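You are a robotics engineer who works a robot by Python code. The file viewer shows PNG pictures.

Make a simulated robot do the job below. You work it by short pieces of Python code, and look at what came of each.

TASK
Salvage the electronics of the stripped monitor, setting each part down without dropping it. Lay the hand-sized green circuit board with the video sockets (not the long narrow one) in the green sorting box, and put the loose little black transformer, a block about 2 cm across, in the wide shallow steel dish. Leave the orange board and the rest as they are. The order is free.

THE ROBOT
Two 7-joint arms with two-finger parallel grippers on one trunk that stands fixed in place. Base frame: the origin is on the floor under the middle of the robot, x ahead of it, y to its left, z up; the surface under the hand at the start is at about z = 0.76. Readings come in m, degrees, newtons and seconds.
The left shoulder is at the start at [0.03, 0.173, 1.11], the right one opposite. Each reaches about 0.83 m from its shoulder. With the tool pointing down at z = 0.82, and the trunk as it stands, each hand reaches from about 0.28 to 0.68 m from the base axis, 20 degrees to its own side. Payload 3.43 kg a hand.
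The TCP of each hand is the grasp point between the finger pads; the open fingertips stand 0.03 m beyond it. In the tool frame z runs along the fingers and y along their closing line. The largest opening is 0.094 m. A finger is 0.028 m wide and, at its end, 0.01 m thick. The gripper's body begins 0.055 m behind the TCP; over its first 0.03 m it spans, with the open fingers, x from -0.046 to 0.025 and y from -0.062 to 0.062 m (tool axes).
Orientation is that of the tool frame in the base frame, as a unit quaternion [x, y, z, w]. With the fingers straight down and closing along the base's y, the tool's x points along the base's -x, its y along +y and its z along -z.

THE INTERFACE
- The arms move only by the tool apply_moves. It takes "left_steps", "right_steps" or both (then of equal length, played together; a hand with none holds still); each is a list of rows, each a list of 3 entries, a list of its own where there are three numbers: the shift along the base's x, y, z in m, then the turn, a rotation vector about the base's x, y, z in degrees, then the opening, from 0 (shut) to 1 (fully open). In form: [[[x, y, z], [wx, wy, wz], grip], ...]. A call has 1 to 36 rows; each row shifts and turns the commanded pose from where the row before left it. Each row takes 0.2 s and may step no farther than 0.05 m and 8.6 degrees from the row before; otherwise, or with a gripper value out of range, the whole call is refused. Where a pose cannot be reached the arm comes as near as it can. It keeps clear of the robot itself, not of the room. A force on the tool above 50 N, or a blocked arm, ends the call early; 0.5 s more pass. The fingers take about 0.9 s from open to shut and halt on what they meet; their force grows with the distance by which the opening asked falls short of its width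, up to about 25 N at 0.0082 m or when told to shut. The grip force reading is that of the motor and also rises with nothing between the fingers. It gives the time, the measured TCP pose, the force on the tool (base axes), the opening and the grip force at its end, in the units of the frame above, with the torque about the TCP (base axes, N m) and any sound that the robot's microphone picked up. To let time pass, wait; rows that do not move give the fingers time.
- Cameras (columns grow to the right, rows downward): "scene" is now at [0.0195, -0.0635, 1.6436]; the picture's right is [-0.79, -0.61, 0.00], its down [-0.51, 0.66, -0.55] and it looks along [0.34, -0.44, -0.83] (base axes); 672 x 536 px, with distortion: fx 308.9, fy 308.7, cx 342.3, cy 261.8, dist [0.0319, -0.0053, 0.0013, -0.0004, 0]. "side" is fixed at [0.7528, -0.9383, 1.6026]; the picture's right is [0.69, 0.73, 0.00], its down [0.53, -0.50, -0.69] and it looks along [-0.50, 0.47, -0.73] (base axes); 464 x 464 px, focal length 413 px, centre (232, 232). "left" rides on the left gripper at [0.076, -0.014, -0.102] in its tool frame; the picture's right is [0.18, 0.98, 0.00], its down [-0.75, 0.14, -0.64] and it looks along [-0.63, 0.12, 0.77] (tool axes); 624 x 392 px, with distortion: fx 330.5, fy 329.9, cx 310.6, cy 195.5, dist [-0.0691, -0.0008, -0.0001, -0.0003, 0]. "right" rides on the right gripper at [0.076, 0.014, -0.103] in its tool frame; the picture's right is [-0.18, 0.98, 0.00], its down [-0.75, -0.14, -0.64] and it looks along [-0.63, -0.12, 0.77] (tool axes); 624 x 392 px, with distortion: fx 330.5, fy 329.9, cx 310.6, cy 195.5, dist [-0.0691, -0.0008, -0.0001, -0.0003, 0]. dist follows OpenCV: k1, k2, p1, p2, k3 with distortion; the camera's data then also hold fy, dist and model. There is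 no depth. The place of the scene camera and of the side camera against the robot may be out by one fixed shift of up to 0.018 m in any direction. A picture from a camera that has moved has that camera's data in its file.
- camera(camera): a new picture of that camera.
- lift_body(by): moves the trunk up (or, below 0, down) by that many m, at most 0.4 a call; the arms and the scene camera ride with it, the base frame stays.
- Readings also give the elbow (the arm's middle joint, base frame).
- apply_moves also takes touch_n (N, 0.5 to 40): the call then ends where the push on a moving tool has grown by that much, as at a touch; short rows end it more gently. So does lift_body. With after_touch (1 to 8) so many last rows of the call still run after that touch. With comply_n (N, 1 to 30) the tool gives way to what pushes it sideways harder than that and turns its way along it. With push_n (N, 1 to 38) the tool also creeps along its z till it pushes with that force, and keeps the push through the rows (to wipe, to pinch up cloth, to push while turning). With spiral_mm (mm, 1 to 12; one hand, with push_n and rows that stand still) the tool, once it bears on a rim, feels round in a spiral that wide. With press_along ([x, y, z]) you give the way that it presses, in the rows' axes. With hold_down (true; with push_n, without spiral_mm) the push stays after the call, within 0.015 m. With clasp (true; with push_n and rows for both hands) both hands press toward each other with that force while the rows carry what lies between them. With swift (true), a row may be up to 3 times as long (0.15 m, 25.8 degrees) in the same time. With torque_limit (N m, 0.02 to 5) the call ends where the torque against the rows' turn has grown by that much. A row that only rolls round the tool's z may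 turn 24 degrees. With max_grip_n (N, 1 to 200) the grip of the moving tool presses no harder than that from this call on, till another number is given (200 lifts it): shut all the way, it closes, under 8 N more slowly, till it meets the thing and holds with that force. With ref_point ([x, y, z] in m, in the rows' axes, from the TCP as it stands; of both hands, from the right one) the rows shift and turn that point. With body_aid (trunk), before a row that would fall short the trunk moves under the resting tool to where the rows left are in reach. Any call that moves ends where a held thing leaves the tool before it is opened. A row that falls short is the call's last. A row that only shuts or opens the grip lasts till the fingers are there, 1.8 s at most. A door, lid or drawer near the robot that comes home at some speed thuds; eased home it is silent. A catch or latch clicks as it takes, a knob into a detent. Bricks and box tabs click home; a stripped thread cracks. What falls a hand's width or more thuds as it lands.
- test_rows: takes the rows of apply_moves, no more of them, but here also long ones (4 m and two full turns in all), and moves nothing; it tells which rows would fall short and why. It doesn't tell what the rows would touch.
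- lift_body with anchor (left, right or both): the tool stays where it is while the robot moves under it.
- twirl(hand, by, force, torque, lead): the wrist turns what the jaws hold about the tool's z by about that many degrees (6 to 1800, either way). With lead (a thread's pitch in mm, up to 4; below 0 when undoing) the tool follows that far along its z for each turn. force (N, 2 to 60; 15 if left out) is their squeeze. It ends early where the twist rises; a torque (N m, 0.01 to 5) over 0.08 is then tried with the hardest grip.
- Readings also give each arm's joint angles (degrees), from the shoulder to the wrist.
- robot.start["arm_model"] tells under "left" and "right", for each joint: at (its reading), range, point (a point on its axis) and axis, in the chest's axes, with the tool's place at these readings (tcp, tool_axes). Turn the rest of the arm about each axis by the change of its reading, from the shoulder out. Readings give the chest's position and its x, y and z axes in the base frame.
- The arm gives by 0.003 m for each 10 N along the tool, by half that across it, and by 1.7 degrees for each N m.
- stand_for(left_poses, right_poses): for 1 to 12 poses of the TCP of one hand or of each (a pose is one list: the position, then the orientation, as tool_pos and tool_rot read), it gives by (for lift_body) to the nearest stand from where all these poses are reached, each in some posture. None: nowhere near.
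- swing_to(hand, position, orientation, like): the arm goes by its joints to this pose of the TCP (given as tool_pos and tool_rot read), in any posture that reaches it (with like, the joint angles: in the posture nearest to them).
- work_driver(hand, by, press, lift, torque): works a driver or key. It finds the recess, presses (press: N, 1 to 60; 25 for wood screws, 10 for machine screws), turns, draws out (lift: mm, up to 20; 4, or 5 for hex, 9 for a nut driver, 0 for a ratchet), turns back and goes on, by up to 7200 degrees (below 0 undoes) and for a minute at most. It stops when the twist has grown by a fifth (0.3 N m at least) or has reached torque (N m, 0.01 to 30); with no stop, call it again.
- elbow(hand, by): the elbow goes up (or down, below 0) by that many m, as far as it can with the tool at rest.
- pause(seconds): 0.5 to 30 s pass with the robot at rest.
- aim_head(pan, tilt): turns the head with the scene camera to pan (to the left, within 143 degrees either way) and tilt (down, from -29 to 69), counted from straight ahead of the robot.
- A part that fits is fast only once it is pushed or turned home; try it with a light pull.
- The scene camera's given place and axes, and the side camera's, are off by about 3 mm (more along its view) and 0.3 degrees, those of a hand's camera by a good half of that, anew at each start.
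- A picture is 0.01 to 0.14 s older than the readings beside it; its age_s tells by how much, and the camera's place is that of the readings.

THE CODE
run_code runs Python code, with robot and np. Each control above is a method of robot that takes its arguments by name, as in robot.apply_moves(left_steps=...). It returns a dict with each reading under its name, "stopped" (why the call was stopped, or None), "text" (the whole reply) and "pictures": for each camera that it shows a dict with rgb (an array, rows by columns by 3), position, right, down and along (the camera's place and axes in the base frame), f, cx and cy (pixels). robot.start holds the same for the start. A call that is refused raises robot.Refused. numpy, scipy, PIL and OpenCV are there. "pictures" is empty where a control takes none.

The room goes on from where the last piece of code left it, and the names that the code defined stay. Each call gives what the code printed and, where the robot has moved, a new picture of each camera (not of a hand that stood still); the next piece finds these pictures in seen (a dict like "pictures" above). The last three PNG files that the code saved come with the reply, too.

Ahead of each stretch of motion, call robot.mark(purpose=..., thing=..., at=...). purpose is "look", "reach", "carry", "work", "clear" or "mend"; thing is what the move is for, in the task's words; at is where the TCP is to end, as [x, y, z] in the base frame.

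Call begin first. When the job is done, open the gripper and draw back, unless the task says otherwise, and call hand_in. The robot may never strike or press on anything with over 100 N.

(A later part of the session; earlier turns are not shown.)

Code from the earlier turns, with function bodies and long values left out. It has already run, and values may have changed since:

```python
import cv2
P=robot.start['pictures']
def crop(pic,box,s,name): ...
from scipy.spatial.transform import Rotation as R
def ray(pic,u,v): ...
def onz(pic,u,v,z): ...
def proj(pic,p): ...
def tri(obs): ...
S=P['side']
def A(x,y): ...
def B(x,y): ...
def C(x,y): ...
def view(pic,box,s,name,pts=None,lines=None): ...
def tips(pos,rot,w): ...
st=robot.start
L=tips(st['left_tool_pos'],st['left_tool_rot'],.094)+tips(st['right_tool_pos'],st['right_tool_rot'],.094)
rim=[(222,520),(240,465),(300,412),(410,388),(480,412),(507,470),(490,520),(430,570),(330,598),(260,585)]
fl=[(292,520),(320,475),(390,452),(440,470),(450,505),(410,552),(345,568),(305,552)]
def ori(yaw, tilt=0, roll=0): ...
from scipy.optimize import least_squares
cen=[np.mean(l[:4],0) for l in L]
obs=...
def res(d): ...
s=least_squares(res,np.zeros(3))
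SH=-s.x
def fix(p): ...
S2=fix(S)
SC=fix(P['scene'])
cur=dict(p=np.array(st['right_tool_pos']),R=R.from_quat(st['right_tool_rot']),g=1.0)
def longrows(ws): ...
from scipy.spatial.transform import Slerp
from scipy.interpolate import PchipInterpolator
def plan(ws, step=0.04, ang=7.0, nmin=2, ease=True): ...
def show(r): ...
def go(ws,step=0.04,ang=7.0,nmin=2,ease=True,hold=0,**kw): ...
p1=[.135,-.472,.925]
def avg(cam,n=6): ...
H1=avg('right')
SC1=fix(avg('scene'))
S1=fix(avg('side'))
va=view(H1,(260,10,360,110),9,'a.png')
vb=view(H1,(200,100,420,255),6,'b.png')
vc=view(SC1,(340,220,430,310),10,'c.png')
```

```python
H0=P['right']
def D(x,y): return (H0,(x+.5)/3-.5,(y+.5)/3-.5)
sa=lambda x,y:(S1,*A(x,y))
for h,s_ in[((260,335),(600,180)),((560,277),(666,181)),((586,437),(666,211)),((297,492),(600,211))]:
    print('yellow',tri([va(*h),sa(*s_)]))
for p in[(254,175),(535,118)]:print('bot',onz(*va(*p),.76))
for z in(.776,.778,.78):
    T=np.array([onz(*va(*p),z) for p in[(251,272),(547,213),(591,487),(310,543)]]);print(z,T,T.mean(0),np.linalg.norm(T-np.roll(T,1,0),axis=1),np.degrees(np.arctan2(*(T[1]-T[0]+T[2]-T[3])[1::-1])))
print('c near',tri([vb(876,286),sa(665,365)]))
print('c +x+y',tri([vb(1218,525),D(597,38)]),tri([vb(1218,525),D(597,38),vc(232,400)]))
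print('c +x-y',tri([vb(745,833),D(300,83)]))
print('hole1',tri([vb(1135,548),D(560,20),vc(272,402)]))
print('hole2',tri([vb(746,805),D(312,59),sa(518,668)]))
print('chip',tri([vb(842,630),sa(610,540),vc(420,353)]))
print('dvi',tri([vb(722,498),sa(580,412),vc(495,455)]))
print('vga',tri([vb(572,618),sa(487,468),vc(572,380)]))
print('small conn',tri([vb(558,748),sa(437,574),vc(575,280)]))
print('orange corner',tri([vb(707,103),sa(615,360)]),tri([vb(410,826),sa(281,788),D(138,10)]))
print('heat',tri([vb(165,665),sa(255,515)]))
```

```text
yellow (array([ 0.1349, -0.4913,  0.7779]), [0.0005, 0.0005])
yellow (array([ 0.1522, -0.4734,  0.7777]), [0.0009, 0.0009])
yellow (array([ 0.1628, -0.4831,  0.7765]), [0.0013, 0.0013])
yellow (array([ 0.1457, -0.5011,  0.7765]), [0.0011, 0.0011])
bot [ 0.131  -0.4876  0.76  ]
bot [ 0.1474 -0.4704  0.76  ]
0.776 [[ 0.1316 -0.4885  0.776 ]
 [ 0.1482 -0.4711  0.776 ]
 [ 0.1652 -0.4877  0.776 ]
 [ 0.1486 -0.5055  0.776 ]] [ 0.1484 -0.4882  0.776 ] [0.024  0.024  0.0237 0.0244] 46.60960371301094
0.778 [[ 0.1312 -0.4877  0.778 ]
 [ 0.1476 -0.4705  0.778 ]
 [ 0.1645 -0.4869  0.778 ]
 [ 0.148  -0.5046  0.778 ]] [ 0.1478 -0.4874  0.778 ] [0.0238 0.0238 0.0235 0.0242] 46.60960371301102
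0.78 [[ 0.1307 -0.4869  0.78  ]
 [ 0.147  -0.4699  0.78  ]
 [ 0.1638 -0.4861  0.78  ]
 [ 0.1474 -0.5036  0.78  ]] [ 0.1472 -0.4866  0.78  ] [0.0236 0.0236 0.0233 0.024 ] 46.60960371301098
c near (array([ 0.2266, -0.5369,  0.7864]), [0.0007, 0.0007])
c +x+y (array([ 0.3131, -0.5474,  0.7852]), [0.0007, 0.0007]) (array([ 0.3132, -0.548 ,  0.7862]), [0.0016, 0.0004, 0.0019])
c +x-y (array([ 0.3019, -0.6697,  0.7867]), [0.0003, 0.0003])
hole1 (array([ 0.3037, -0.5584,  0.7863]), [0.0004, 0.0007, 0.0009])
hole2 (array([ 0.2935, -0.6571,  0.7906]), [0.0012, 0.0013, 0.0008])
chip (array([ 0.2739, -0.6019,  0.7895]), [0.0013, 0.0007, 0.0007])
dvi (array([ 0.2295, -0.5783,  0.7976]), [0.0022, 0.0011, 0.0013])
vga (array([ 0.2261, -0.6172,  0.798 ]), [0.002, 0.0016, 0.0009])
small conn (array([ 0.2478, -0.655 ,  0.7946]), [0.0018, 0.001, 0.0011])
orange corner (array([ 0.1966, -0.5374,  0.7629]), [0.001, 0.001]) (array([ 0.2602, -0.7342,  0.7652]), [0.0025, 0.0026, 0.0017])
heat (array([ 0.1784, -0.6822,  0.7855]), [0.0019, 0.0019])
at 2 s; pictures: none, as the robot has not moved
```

```python
print('panel',onz(*sa(790,10),.765),onz(*sa(240,375),.765),onz(H1,265,0,.765),onz(H1,200,125,.765))
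print('plugs',onz(*va(325,640),.765),onz(*va(465,700),.765))
yw=-43.4;Rg=ori(yw,25);d=np.array([np.cos(np.radians(yw)),np.sin(np.radians(yw)),0])
TC=np.array([.1478,-.4874,.76])
tip=TC+0.003*d+[0,0,.0085]
pg=tip-0.03*Rg.apply([0,0,1]);print(pg)
ws=[(pg+[0,0,.04],Rg,.5),(pg,Rg,.5)]
rows=plan(ws,step=.025,ang=5);print(len(rows),robot.test_rows(right_steps=rows)['text'])
view(H1,(220,0,400,120),6,'a.png',lines=tips(pg,Rg.as_quat(),.047))
```

```text
panel [ 0.1057 -0.3657  0.765 ] [ 0.11   -0.6422  0.765 ] [ 0.106  -0.4777  0.765 ] [ 0.1105 -0.6052  0.765 ]
plugs [ 0.1584 -0.5178  0.765 ] [ 0.1727 -0.5156  0.765 ]
[ 0.1408 -0.4807  0.7957]
8 every row is in reach
at 2 s; pictures: scene, side, a.png
```

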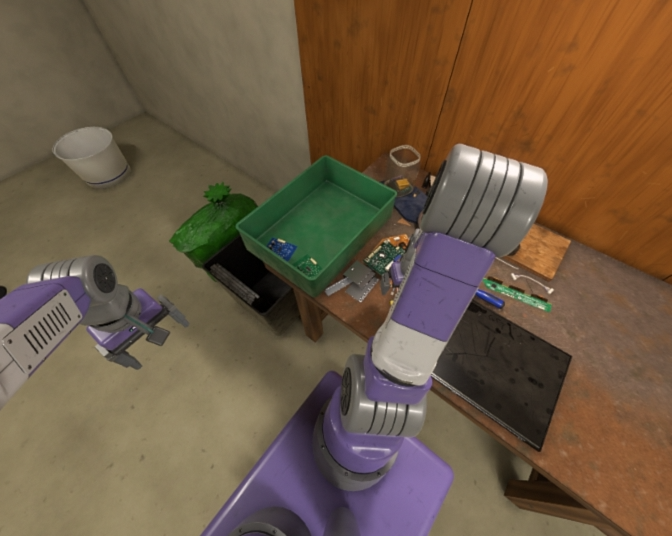

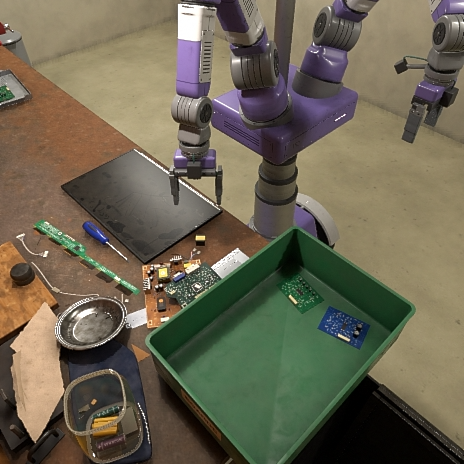

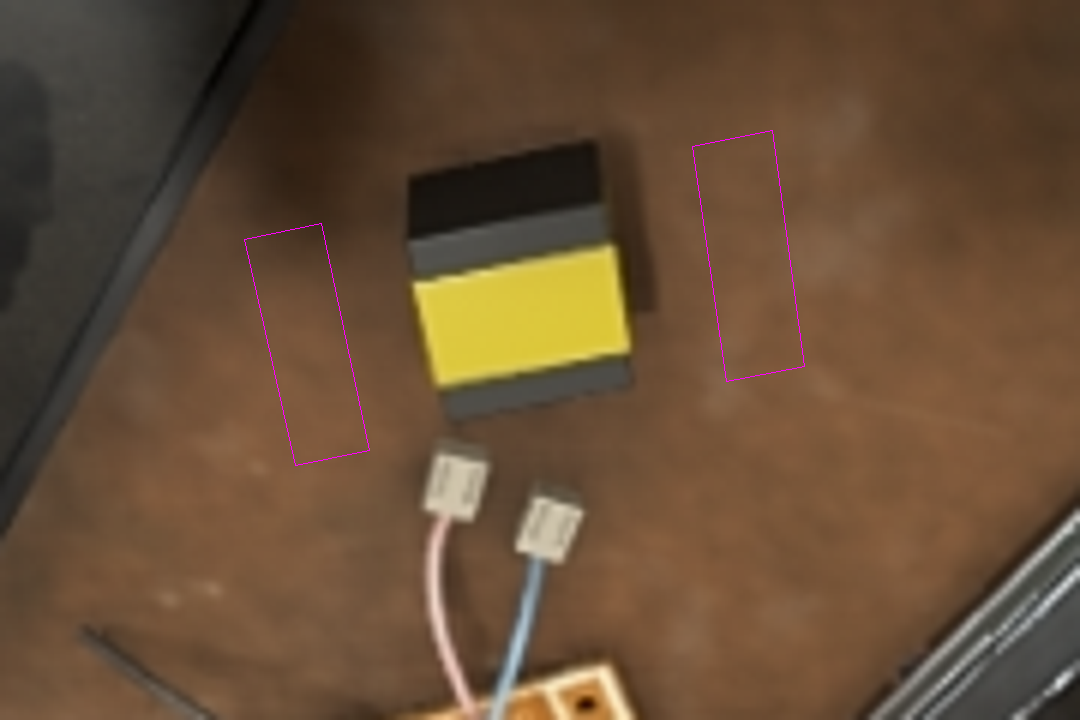

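```python
robot.mark(purpose='reach',thing='loose little black transformer',at=list(map(float,pg)))
r=go(ws,step=.022,ang=4.5)
```

```text
8 rows
stopped None
clock: 4.8
right_tool_pos: [0.1399, -0.4811, 0.7964]
right_tool_rot: [0.36, 0.908, -0.078, 0.199]
right_ft_force: [-0.3, 0.0, -0.1]
right_wrist_torque: [-0.02, 0.02, -0.02]
right_width: 0.0476
right_gripper_force: 0.0
right_joint angles: [116.7, 40.5, 40.5, 139.2, 11.6, -30.6, -64.3]
right_elbow: [-0.0535, -0.4551, 1.2495]
right joints allow a turn about the tool's z of: [260.0, -250.0]
trunk travel left (down, up): [-0.227, 0.183]
chest position: [0.0007, -0.0001, 1.1103]
at 5 s; pictures: scene, right, side
```

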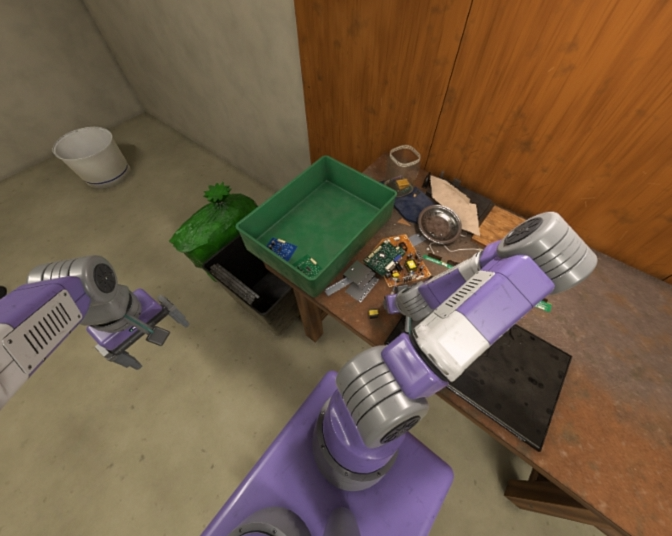

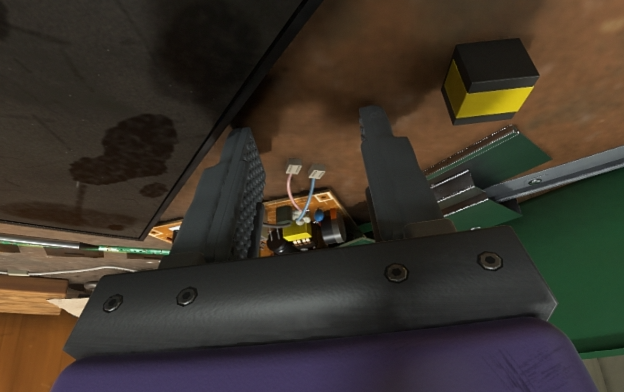

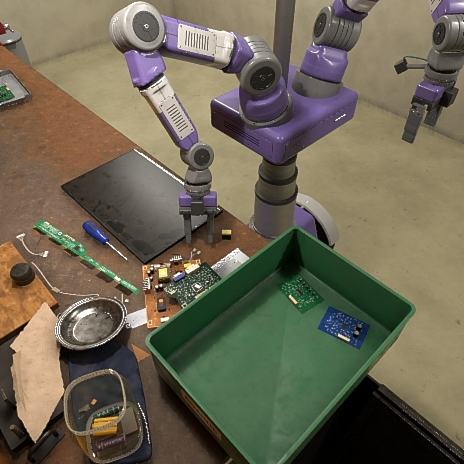

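```python
print(r['text'])
H2=avg('right');SC2=fix(avg('scene'));S3=fix(avg('side'))
va2=view(H2,(420,20,560,140),8,'a.png')
vs2=view(S3,(130,190,270,330),7,'b.png')
vc2=view(SC2,(320,190,480,340),7,'c.png')
```

```text
clock: 4.8
left_tool_pos: [0.4292, -0.0052, 1.052]
left_tool_rot: [0.0, 1.0, 0.0, 0.0]
left_ft_force: [-0.5, -1.2, -0.6]
left_wrist_torque: [-0.01, 0.04, 0.0]
left_width: 0.094
left_gripper_force: 0.0
left_joint angles: [-33.2, 33.9, -6.1, 97.7, -16.6, 59.2, 37.7]
left_elbow: [0.208, 0.1554, 1.3773]
right_tool_pos: [0.1399, -0.4811, 0.7964]
right_tool_rot: [0.36, 0.908, -0.078, 0.199]
right_ft_force: [-0.3, 0.0, -0.1]
right_wrist_torque: [-0.02, 0.02, -0.02]
right_width: 0.0476
right_gripper_force: 0.0
right_joint angles: [116.7, 40.5, 40.5, 139.2, 11.6, -30.6, -64.3]
right_elbow: [-0.0535, -0.4551, 1.2495]
right joints allow a turn about the tool's z of: [260.0, -250.0]
trunk travel left (down, up): [-0.227, 0.183]
chest position: [0.0007, -0.0001, 1.1103]
chest axes: [[1.0, 0.0, 0.0], [0.0, 1.0, 0.0], [0.0, 0.0, 1.0]]
head pan, tilt: [-52.0, 56.5]
at 5 s; pictures: a.png, b.png, c.png
```

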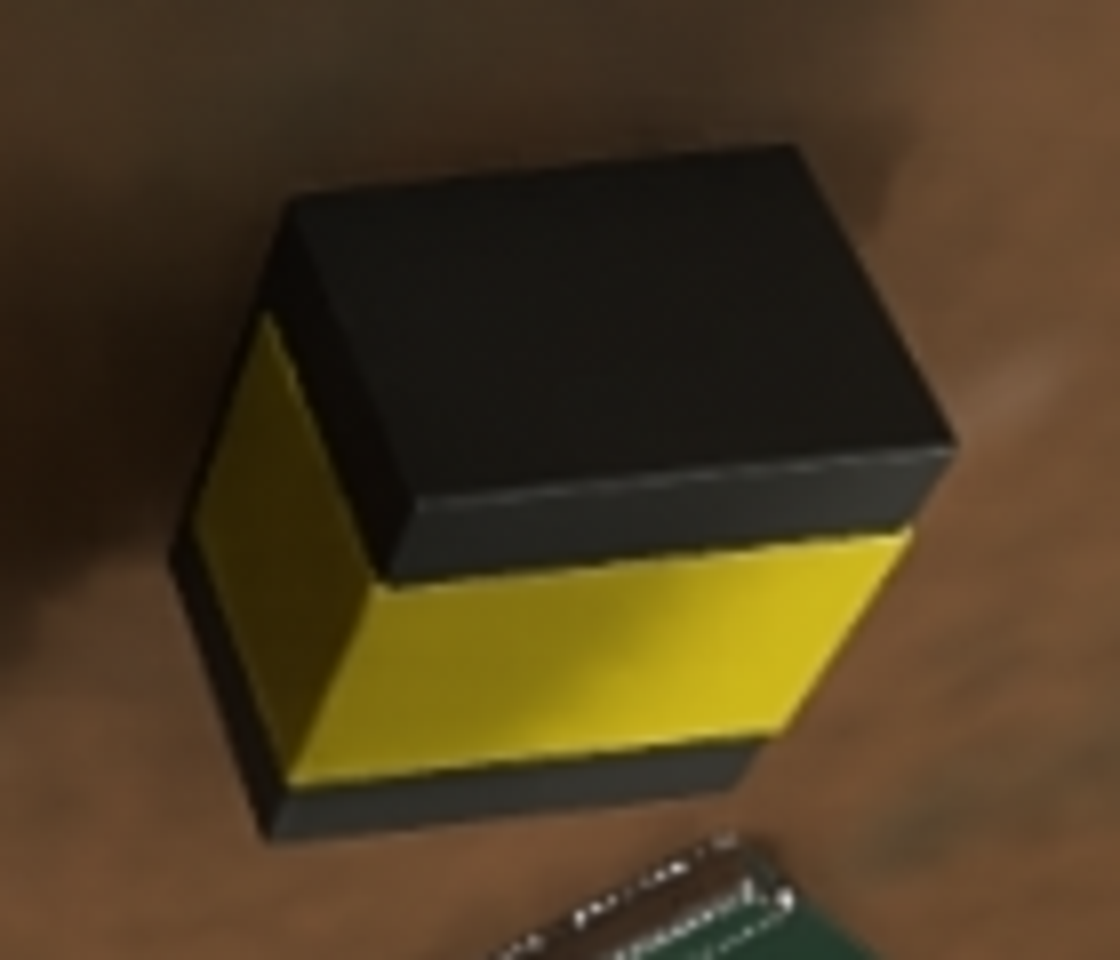

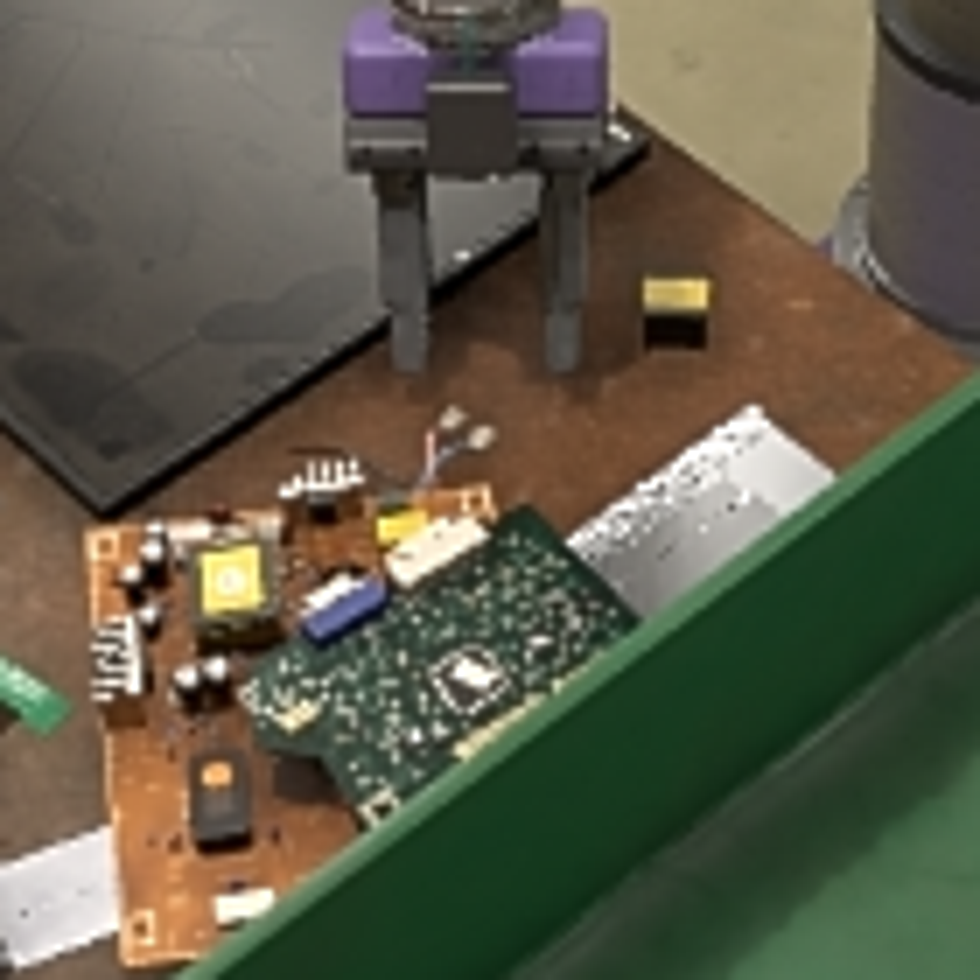

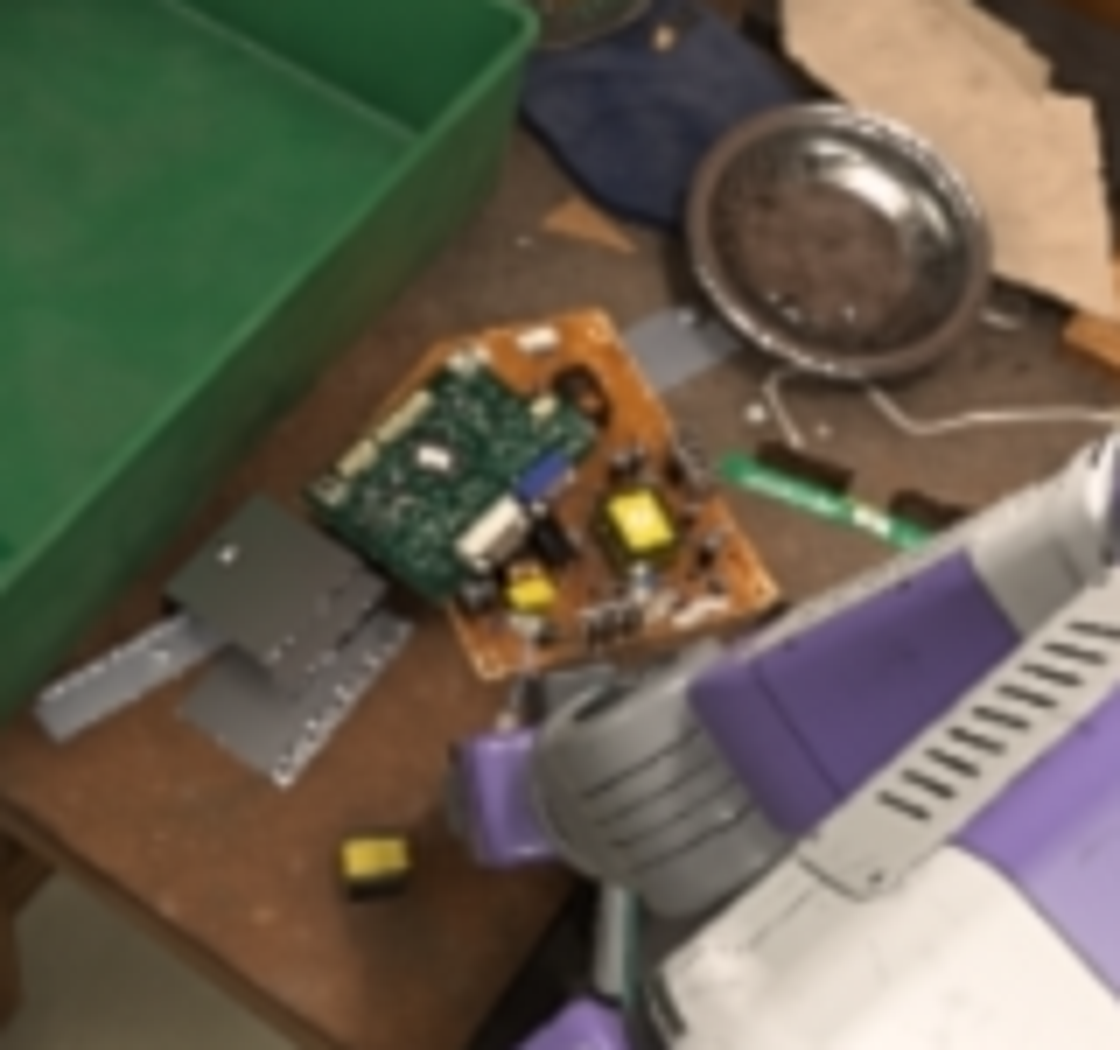

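```python
Bt=np.array([onz(*va2(*p),.76) for p in[(290,200),(795,145),(168,562)]]);print(Bt,np.linalg.norm(Bt[1]-Bt[0]),np.linalg.norm(Bt[2]-Bt[0]))
for z in(.776,.778,.78):
    T=np.array([onz(*va2(*p),z) for p in[(418,502),(958,443),(733,790),(270,843)]]);print(z,T,T.mean(0),np.linalg.norm(T-np.roll(T,1,0),axis=1),np.degrees(np.arctan2(*(T[1]-T[0]+T[2]-T[3])[1::-1])),np.degrees(np.arctan2(*(T[3]-T[0]+T[2]-T[1])[1::-1])))
print(tri([va2(585,668),vs2(676,293),vc2(375,858)]))
rim2=[(688,230),(715,150),(810,102),(900,122),(965,185),(992,265),(960,340),(850,380),(760,345),(705,290)]
for z in(.785,.79,.795,.8):
    Q=np.array([onz(S2,*B(*p),z) for p in rim]);Q2=np.array([onz(*vc2(*p),z) for p in rim2])
    print(z,np.round(np.hstack(cv2.fitEllipse((Q[:,:2]*1000).astype(np.float32)))),np.round(np.hstack(cv2.fitEllipse((Q2[:,:2]*1000).astype(np.float32)))))
AM=robot.start['arm_model']['right'];CH=np.array([.0007,0,1.1105])
def fk(q,ch=None):
    ch=CH if ch is None else ch
    M=np.eye(3);t=np.zeros(3);el=None
    for i in range(7):
        a=np.array(AM['axis'][i]);p=np.array(AM['point'][i])
        if i==3: el=M@p+t
        Ri=R.from_rotvec(a/np.linalg.norm(a)*np.radians(q[i]-AM['at'][i])).as_matrix()
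        t=t+M@(p-Ri@p);M=M@Ri
    return M@np.array(AM['tcp'])+t+ch,R.from_matrix(M@np.array(AM['tool_axes']).T),el+ch
qa=np.array([53.1,2.9,-20.1,138.7,1.5,10.6,-31.7]);qb=np.array(r['right_joint angles'])
print(fk(qb)[0],fk(qb)[1].as_quat(),fk(qb)[2])
def ik(q,p,Rt,ch=None):
    q=np.array(q,float)
    for it in range(15):
        a,b,_=fk(q,ch);e=np.r_[p-a,(Rt*b.inv()).as_rotvec()*.3]
        if np.linalg.norm(e)<1e-5:break
        J=np.zeros((6,7))
        for j in range(7):
            dq=q.copy();dq[j]+=.01;a2,b2,_=fk(dq,ch);J[:,j]=np.r_[a2-a,(b2*b.inv()).as_rotvec()*.3]/np.radians(.01)
        q+=np.degrees(J.T@np.linalg.solve(J@J.T+1e-5*np.eye(6),e))
    return q
def sim(q,p,Rc,rows,ch=None):
    p=np.array(p,float)
    for w in rows:
        p=p+w[0];Rc=R.from_rotvec(w[1],degrees=True)*Rc;q2=ik(q,p,Rc,ch);print(p.round(3),q2.round(0),'max step',np.abs(q2-q).max().round(1));q=q2
    return q
qe=sim(qa,p1,ori(-44,10),rows)
for s_ in np.linspace(0,1,5):print(fk(qe+(qb-qe)*s_)[0])
```

```text
[[ 0.1658 -0.4231  0.76  ]
 [ 0.1829 -0.4067  0.76  ]
 [ 0.1819 -0.4404  0.76  ]] 0.023680992154950564 0.023713225683164172
0.776 [[ 0.1694 -0.424   0.776 ]
 [ 0.1871 -0.4071  0.776 ]
 [ 0.2041 -0.425   0.776 ]
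 [ 0.1863 -0.4418  0.776 ]] [ 0.1867 -0.4245  0.776 ] [0.0246 0.0245 0.0247 0.0245] 43.52866375759791 -46.43930996267405
0.778 [[ 0.1668 -0.4232  0.778 ]
 [ 0.1841 -0.4068  0.778 ]
 [ 0.2007 -0.4242  0.778 ]
 [ 0.1834 -0.4407  0.778 ]] [ 0.1838 -0.4237  0.778 ] [0.024  0.0239 0.0241 0.0239] 43.52866375759789 -46.439309962673995
0.78 [[ 0.1643 -0.4225  0.78  ]
 [ 0.1812 -0.4065  0.78  ]
 [ 0.1974 -0.4234  0.78  ]
 [ 0.1804 -0.4395  0.78  ]] [ 0.1808 -0.423   0.78  ] [0.0234 0.0232 0.0235 0.0233] 43.5286637575979 -46.43930996267402
(array([ 0.1817, -0.4217,  0.7788]), [0.002, 0.0004, 0.0019])
0.785 [ 183. -831.  133.  155.  147.] [ 191. -846.  151.  186.   29.]
0.79 [ 186. -832.  132.  154.  147.] [ 190. -841.  150.  185.   29.]
0.795 [ 190. -833.  131.  153.  147.] [ 189. -837.  149.  184.   29.]
0.8 [ 193. -833.  130.  152.  147.] [ 188. -832.  148.  182.   29.]
[ 0.1402 -0.4808  0.796 ] [ 0.3604  0.9079 -0.0791  0.1988] [-0.0521 -0.4542  1.2504]
[ 0.136 -0.473  0.918] [ 57.   4. -17. 139.  10.   8. -40.] max step 8.6
[ 0.137 -0.475  0.904] [ 79.   7.   5. 140.  33.   2. -65.] max step 24.4
[ 0.139 -0.478  0.882] [125.  18.  53. 142.  52. -12. -90.] max step 48.1
[ 0.14  -0.48   0.861] [130.  29.  59. 142.  41. -22. -86.] max step 11.0
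[ 0.141 -0.481  0.839] [132.  39.  60. 143.  33. -29. -85.] max step 10.0
[ 0.141 -0.481  0.817] [130.  45.  57. 141.  29. -33. -86.] max step 5.8
[ 0.141 -0.481  0.803] [129.  48.  56. 140.  28. -35. -87.] max step 3.2
[ 0.141 -0.481  0.796] [129.  50.  55. 139.  27. -35. -87.] max step 1.6
[ 0.1408 -0.4807  0.7957]
[ 0.1414 -0.4798  0.7942]
[ 0.1414 -0.4795  0.7937]
[ 0.141  -0.4798  0.7943]
[ 0.1402 -0.4808  0.796 ]
at 5 s; pictures: none, as the robot has not moved
```

```python
vs3=view(S3,(40,280,140,365),11,'a.png');vc3=view(SC2,(405,195,475,255),15,'b.png')
def circ_res(x,obs):
    c=x[:3];n=np.array([x[3],x[4],1.]);n/=np.linalg.norm(n);out=[]
    for o in obs:
        p,dd=ray(*o);q=p+dd*((c-p)@n)/(dd@n);out.append(np.linalg.norm(q-c)-x[5])
    return out
ob=[(S3,*B(*p)) for p in rim]+[vc2(*p) for p in rim2]
s=least_squares(circ_res,[.19,-.83,.8,0,0,.075],args=(ob,));print(s.x,np.abs(s.fun).max())
def circle(c,n,rad):
    n=np.array(n)/np.linalg.norm(n);u=np.cross(n,[1,0,0]);u/=np.linalg.norm(u);v=np.cross(n,u)
    return [c+rad*(np.cos(a)*u+np.sin(a)*v) for a in np.linspace(0,2*np.pi,50)]
DC=s.x[:3];DN=np.array([s.x[3],s.x[4],1]);DN/=np.linalg.norm(DN);DR=s.x[5]
ob2=[(S3,*B(*p)) for p in fl]
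s2=least_squares(lambda x:circ_res(np.r_[DC-DN*x[0],s.x[3:5],x[1]],ob2),[.03,.04]);print(s2.x,np.abs(s2.fun).max())
Ls=[circle(DC,DN,DR),circle(DC-DN*s2.x[0],DN,s2.x[1])]
vs3=view(S3,(40,280,140,365),11,'a.png',lines=Ls);vc3=view(SC2,(405,195,475,255),15,'b.png',lines=Ls)
```

```text
[ 0.1886 -0.8332  0.7962 -0.1595  0.1479  0.0769] 0.0040421112766613615
[0.018  0.0427] 0.002165586588686763
at 5 s; pictures: a.png, b.png
```

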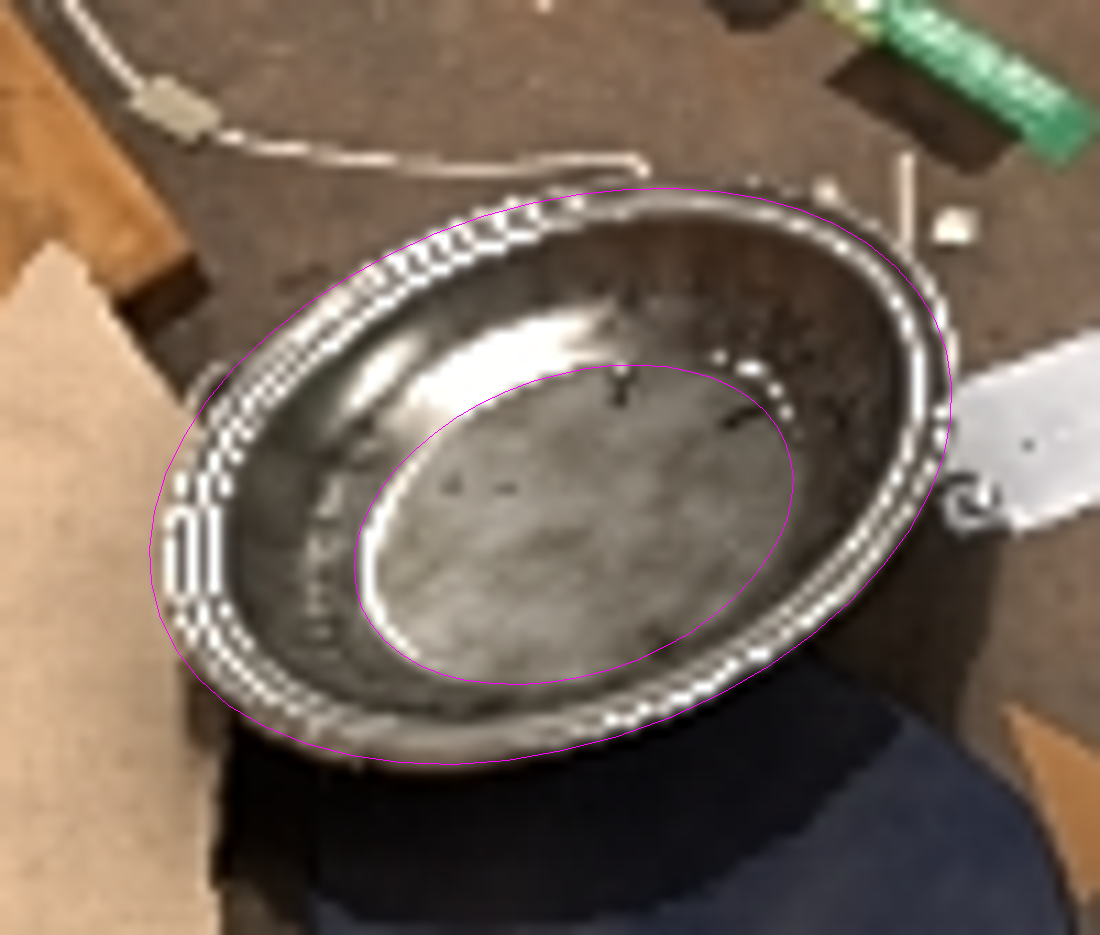

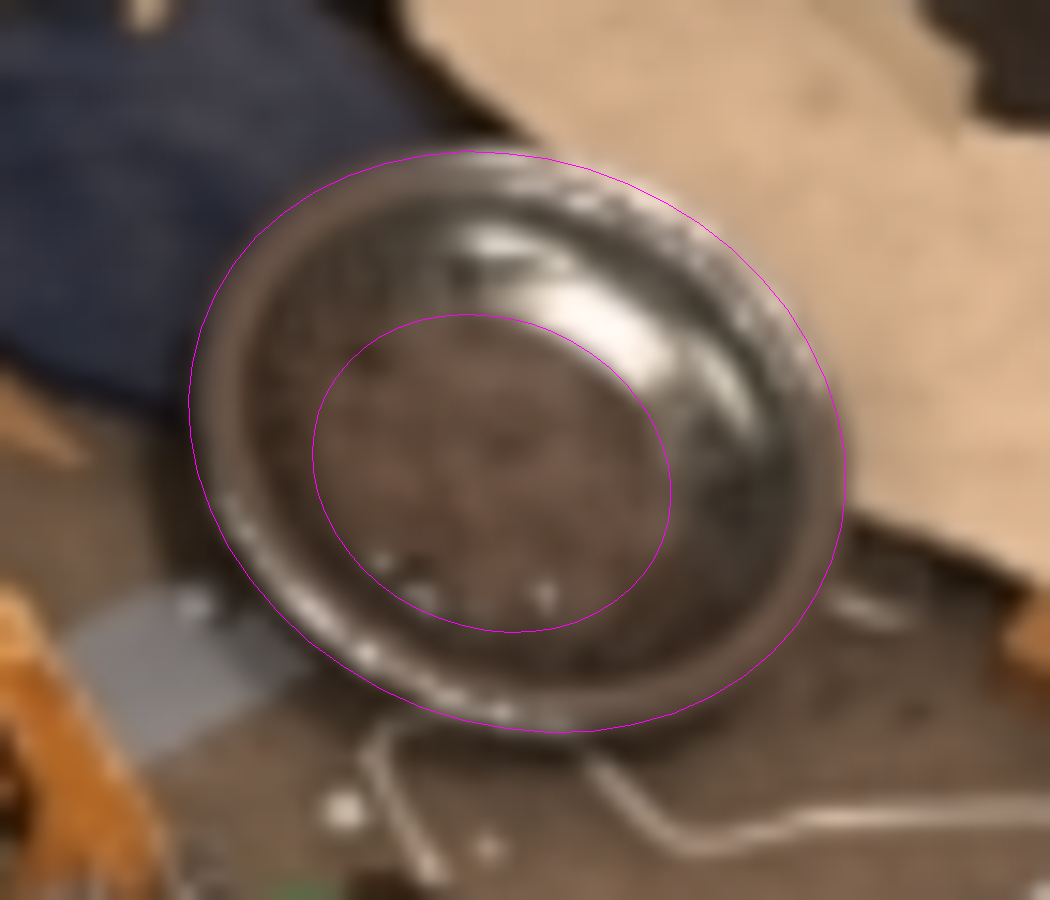

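```python
yw=-46.5;TL=12;Rg=ori(yw,TL);d=np.array([np.cos(np.radians(yw)),np.sin(np.radians(yw)),0])
TC=np.array([.1830,-.4235,.76])
tip=TC+0.001*d+[0,0,.0062]
pg=tip-0.03*Rg.apply([0,0,1]);print(pg)
p0=cur['p']
ws=[(p0+[.003,.002,.032],ori(-44.5,19),.55),(pg+[0,0,.036],Rg,.58)]
rows=plan(ws,step=.014,ang=3);print(len(rows),robot.test_rows(right_steps=rows)['text'])
q=sim(qb,p0,cur['R'],rows)
save=dict(cur)
cur.update(p=ws[-1][0],R=Rg);rw=plan([(pg,Rg,.58)],step=.012);print();q=sim(q,cur['p'],Rg,rw)
Rd=R.from_rotvec(np.cross([0,0,1],DN)/np.linalg.norm(np.cross([0,0,1],DN))*np.arccos(DN[2]))
FC=DC-DN*s2.x[0]
Rrel=Rd*R.from_euler('z',-82-yw,degrees=True)
spot=FC+Rd.apply([-.008,.014,0])
pp=spot+Rrel.apply(pg-TC);Rp=Rrel*Rg;print(FC,spot,pp,Rp.apply([0,0,1]))
cur.update(p=pg,R=Rg)
wc=[(pg+[0,-.012,.045],Rg,0),([.185,-.56,.885],Slerp([0,1],R.concatenate([Rg,Rp]))(.4),0),(pp+DN*.05+[0,.003,0],Rp,0)]
rc=plan(wc,step=.03,ang=5);q=sim(q,pg,Rg,rc)
cur.update(save)
```

```text
[ 0.1794 -0.4197  0.7955]
10 every row is in reach
[ 0.141 -0.481  0.801] [116.  39.  41. 140.  13. -30. -64.] max step 1.5
[ 0.141 -0.48   0.812] [115.  35.  40. 140.  16. -27. -64.] max step 3.7
[ 0.143 -0.479  0.825] [112.  31.  39. 140.  21. -23. -64.] max step 5.2
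[ 0.145 -0.478  0.828] [109.  29.  37. 140.  26. -20. -66.] max step 4.2
[ 0.149 -0.472  0.83 ] [106.  28.  35. 140.  29. -20. -66.] max step 3.3
[ 0.154 -0.463  0.83 ] [102.  27.  33. 141.  32. -20. -67.] max step 3.5
[ 0.161 -0.451  0.831] [ 99.  26.  32. 142.  36. -21. -67.] max step 3.8
[ 0.17  -0.437  0.831] [ 95.  26.  31. 143.  40. -23. -67.] max step 4.0
[ 0.176 -0.426  0.832] [ 92.  26.  31. 144.  43. -24. -67.] max step 2.8
[ 0.179 -0.42   0.832] [ 91.  26.  31. 144.  44. -25. -67.] max step 1.4

[ 0.179 -0.42   0.829] [ 91.  27.  31. 144.  44. -25. -67.] max step 0.8
[ 0.179 -0.42   0.823] [ 91.  29.  31. 144.  43. -26. -67.] max step 1.6
[ 0.179 -0.42   0.814] [ 91.  31.  31. 143.  41. -28. -66.] max step 2.3
[ 0.179 -0.42   0.805] [ 92.  33.  31. 142.  40. -29. -66.] max step 2.3
[ 0.179 -0.42   0.799] [ 92.  35.  31. 142.  39. -30. -66.] max step 1.5
[ 0.179 -0.42   0.796] [ 92.  36.  31. 142.  39. -31. -66.] max step 0.7
[ 0.1914 -0.8358  0.7786] [ 0.1837 -0.8221  0.7753] [ 0.1775 -0.8118  0.8092] [ 0.1787 -0.3448 -0.9215]
[ 0.179 -0.421  0.806] [ 92.  33.  31. 142.  41. -29. -66.] max step 2.7
[ 0.179 -0.426  0.827] [ 91.  27.  31. 143.  44. -24. -68.] max step 5.4
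[ 0.179 -0.436  0.846] [ 90.  22.  29. 143.  49. -19. -71.] max step 5.2
[ 0.18  -0.457  0.86 ] [ 89.  19.  26. 140.  54. -15. -74.] max step 5.5
[ 0.182 -0.485  0.871] [ 83.  17.  18. 136.  65.  -9. -82.] max step 11.0
[ 0.184 -0.517  0.88 ] [  71.   16.    3.  130.  102.   -3. -116.] max step 36.3
[ 0.185 -0.548  0.885] [  86.   18.   19.  125.  119.   -8. -133.] max step 17.7
[ 0.185 -0.576  0.885] [  92.   21.   25.  119.  125.  -11. -139.] max step 6.0
[ 0.185 -0.603  0.885] [  96.   24.   28.  114.  128.  -14. -142.] max step 5.5
[ 0.184 -0.631  0.884] [  98.   27.   31.  108.  131.  -16. -145.] max step 5.7
[ 0.182 -0.659  0.883] [  99.   30.   33.  102.  133.  -19. -147.] max step 6.1
[ 0.181 -0.687  0.881] [ 100.   33.   34.   96.  134.  -22. -149.] max step 6.5
[ 0.179 -0.715  0.878] [ 100.   37.   35.   88.  136.  -25. -150.] max step 7.1
[ 0.176 -0.744  0.873] [ 100.   42.   36.   81.  137.  -28. -152.] max step 7.9
[ 0.173 -0.773  0.866] [  99.   46.   36.   72.  138.  -31. -153.] max step 8.9
[ 0.171 -0.792  0.861] [  98.   50.   37.   65.  138.  -34. -155.] max step 6.8
[ 0.17  -0.802  0.858] [  97.   52.   37.   61.  139.  -35. -156.] max step 3.8
at 5 s; pictures: scene, side
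```

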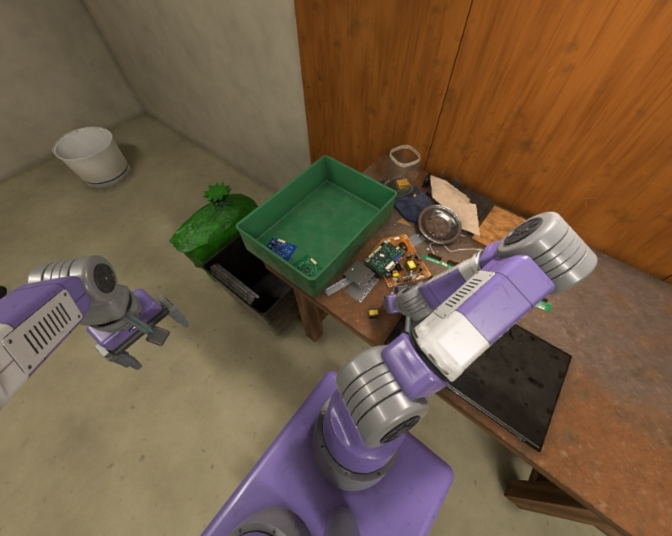

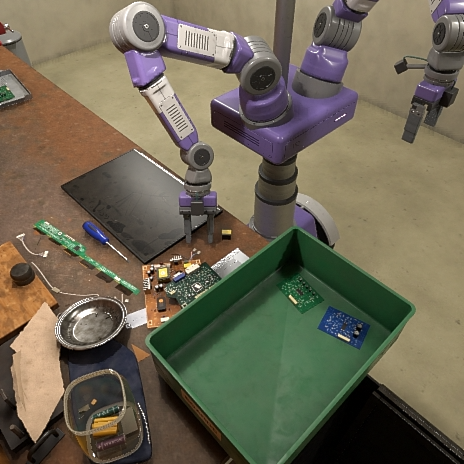

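```python
robot.mark(purpose='mend',thing='loose little black transformer',at=list(map(float,ws[-1][0])))
r=go(ws,step=.014,ang=3)
```

```text
10 rows
stopped None
clock: 7.3
right_tool_pos: [0.1772, -0.4205, 0.8313]
right_tool_rot: [0.39, 0.915, -0.038, 0.097]
right_ft_force: [-1.2, -0.3, -0.5]
right_wrist_torque: [0.02, -0.02, -0.03]
right_width: 0.0554
right_gripper_force: 0.0
right_joint angles: [89.9, 25.8, 29.5, 144.4, 42.5, -23.3, -65.7]
right_elbow: [0.0486, -0.4257, 1.3127]
right joints allow a turn about the tool's z of: [310.0, -270.0]
trunk travel left (down, up): [-0.227, 0.183]
chest position: [0.0006, -0.0001, 1.1103]
at 7 s; pictures: scene, right, side
```

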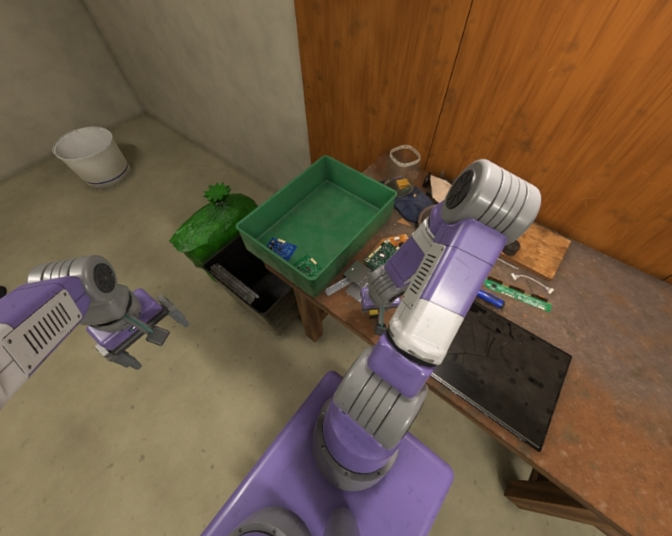

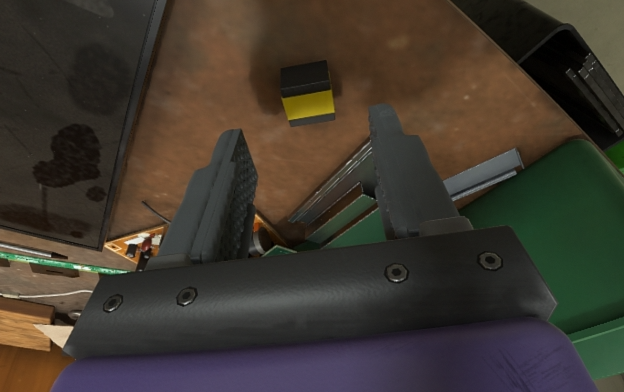

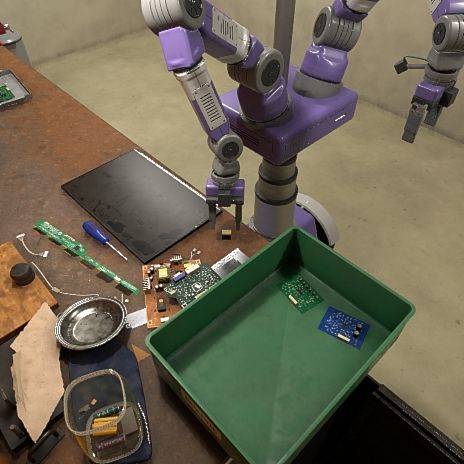

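```python
H3=avg('right')
def boxl(c,yaw,z):
    Rz=R.from_euler('z',yaw,degrees=True);return [np.r_[c[:2],z]+Rz.apply([a*.012,b*.012,0]) for a,b in[(1,1),(1,-1),(-1,-1),(-1,1),(1,1)]]
v3=view(H3,(220,30,400,160),6,'a.png',lines=tips(pg,Rg.as_quat(),.055)+[boxl(TC,yw,.76),boxl(TC,yw,.778)])
```

```text
at 7 s; pictures: a.png
```

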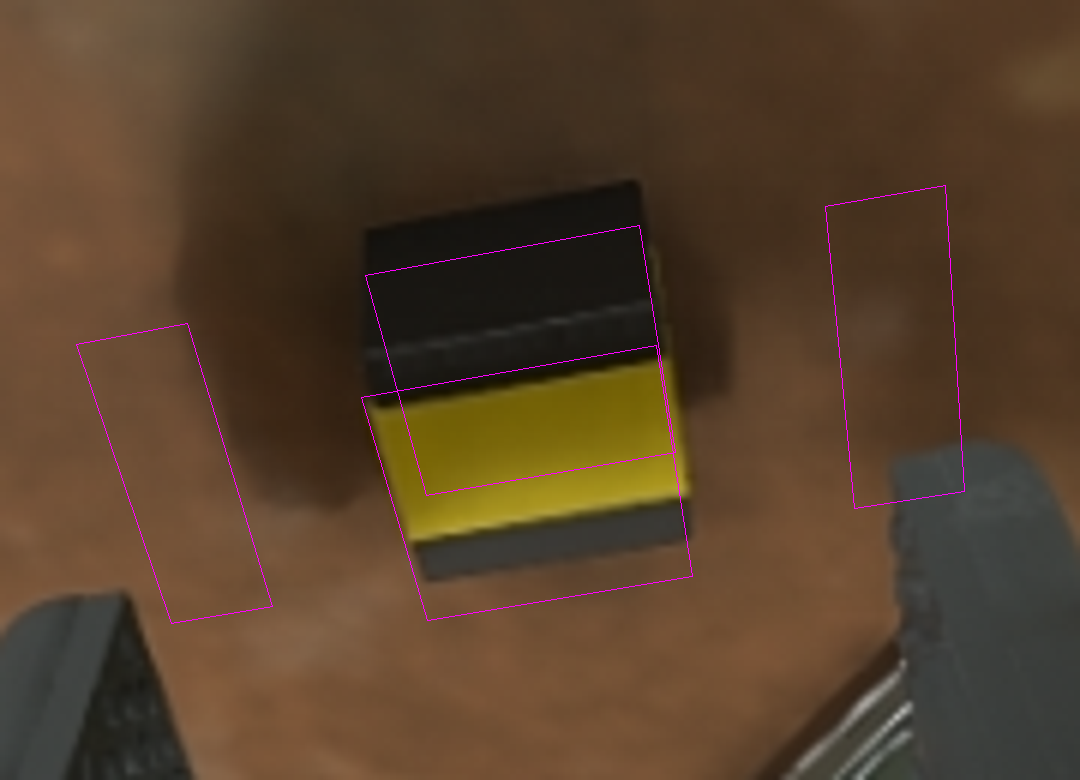

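```python
for a,b in[((290,200),(366,230)),((795,145),(638,180)),((418,502),(364,354)),((958,443),(655,302)),((733,790),(692,537)),((270,843),(426,583))]:
    print(tri([va2(*a),v3(*b)]))
T=np.array([onz(*v3(*p),.778) for p in[(364,354),(655,302),(692,537),(426,583)]]);print(T.mean(0),np.linalg.norm(T-np.roll(T,1,0),axis=1),np.degrees(np.arctan2(*(T[1]-T[0]+T[2]-T[3])[1::-1])))
print({a:b for a,b in H3.items() if a!='rgb'});print({a:b for a,b in seen['right'].items() if a!='rgb'})
S4=fix(avg('side'))
view(S3,(205,215,250,250),16,'a.png');view(S4,(205,215,250,250),16,'b.png')
print(robot.camera(camera='right')['text'])
```

```text
(array([ 0.1647, -0.4214,  0.7597]), [0.0018, 0.0018])
(array([ 0.1819, -0.4052,  0.7596]), [0.0017, 0.0017])
(array([ 0.1647, -0.4212,  0.7785]), [0.0018, 0.0018])
(array([ 0.1816, -0.4051,  0.7785]), [0.0018, 0.0018])
(array([ 0.1978, -0.4222,  0.7786]), [0.0018, 0.0018])
(array([ 0.1805, -0.4383,  0.7789]), [0.0016, 0.0016])
[ 0.1807 -0.4201  0.778 ] [0.0238 0.0232 0.0236 0.0236] 43.66449952920138
{'position': array([ 0.1213, -0.3392,  0.9146]), 'right': array([0.8336, 0.5507, 0.0436]), 'down': array([ 0.3129, -0.5357,  0.7842]), 'along': array([ 0.4552, -0.6402, -0.6189]), 'f': 330.5, 'cx': 310.6, 'cy': 195.5, 'fy': 329.9, 'dist': array([-0.0691, -0.0008, -0.0001, -0.0003,  0.    ]), 'model': 'radial', 'age_s': 0.119}
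{'position': array([ 0.1213, -0.3392,  0.9146]), 'right': array([0.8336, 0.5507, 0.0436]), 'down': array([ 0.3129, -0.5357,  0.7842]), 'along': array([ 0.4552, -0.6402, -0.6189]), 'f': 330.5, 'cx': 310.6, 'cy': 195.5, 'fy': 329.9, 'dist': array([-0.0691, -0.0008, -0.0001, -0.0003,  0.    ]), 'model': 'radial', 'age_s': 0.119}
taken
at 7 s; pictures: a.png, b.png
```

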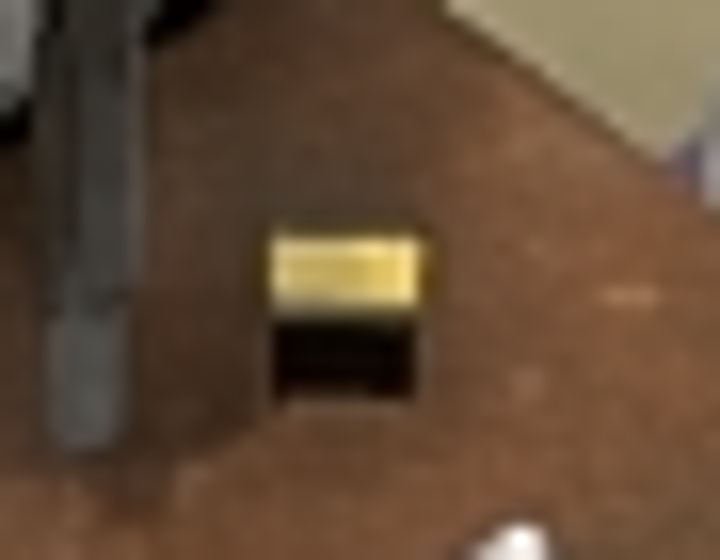

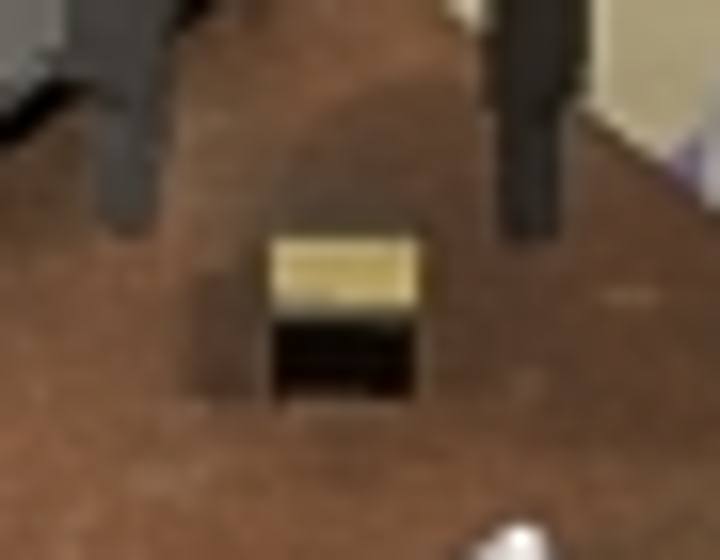

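```python
TC=np.array([.1812,-.4208,.76]);tip=TC+0.001*d+[0,0,.0065];pg=tip-0.03*Rg.apply([0,0,1])
cur['p']=np.array(r['right_tool_pos'])
robot.mark(purpose='reach',thing='loose little black transformer',at=list(map(float,pg)))
r=go([(pg,Rg,.58)],step=.006,ease=False,touch_n=5)
```

```text
6 rows
stopped None
clock: 9.2
right_tool_pos: [0.1787, -0.417, 0.7958]
right_tool_rot: [0.39, 0.915, -0.039, 0.097]
right_ft_force: [0.1, 0.5, -0.4]
right_wrist_torque: [0.03, 0.01, 0.0]
right_width: 0.0554
right_gripper_force: 0.1
right_joint angles: [91.4, 35.2, 30.4, 142.2, 37.8, -30.2, -64.5]
right_elbow: [0.0402, -0.4552, 1.2706]
right joints allow a turn about the tool's z of: [290.0, -270.0]
trunk travel left (down, up): [-0.227, 0.183]
chest position: [0.0008, -0.0002, 1.1108]
at 9 s; pictures: scene, right, side
```

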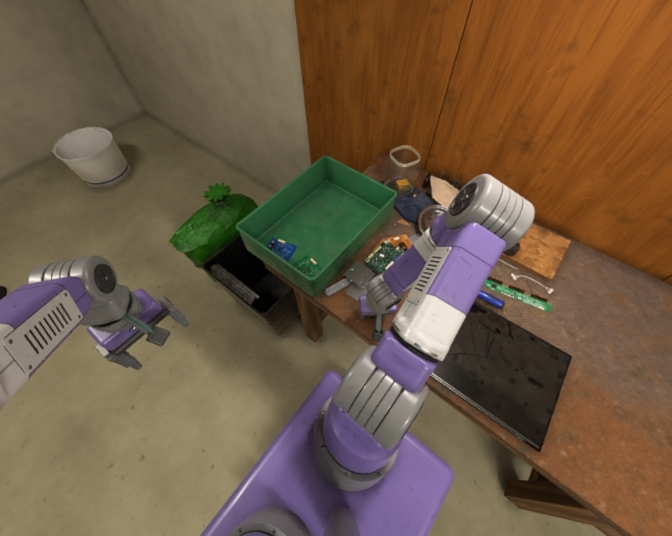

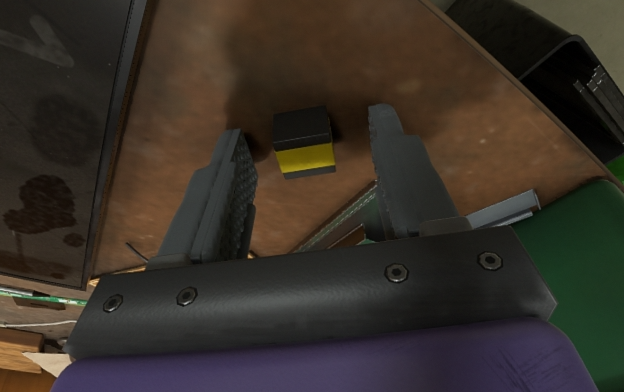

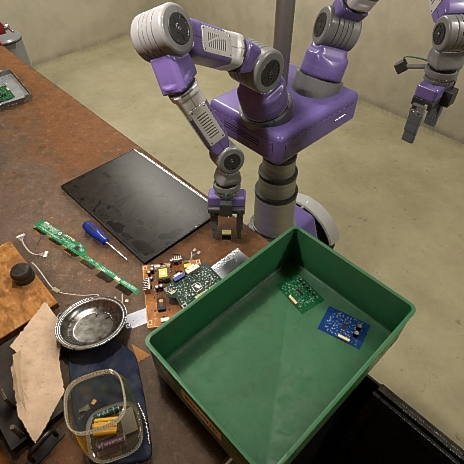

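```python
r=robot.apply_moves(right_steps=[[[0,0,0],[0,0,0],0.0]],max_grip_n=15);cur['g']=0.0;show(r)
H4=avg('right');v4=view(H4,(220,70,400,220),6,'a.png')
```

```text
stopped None
clock: 10.8
right_tool_pos: [0.1789, -0.4167, 0.7955]
right_tool_rot: [0.391, 0.914, -0.042, 0.097]
right_ft_force: [-0.7, -0.8, -0.3]
right_mean force: [0.17, 0.0, 0.07]
right_wrist_torque: [-0.02, 0.02, -0.02]
right_width: 0.0234
right_gripper_force: 10.0
right_joint angles: [91.0, 35.2, 30.2, 142.3, 38.0, -30.8, -64.4]
right_elbow: [0.0437, -0.4571, 1.2665]
right joints allow a turn about the tool's z of: [290.0, -270.0]
trunk travel left (down, up): [-0.227, 0.183]
chest position: [0.0006, -0.0001, 1.1109]
at 11 s; pictures: scene, right, side, a.png
```

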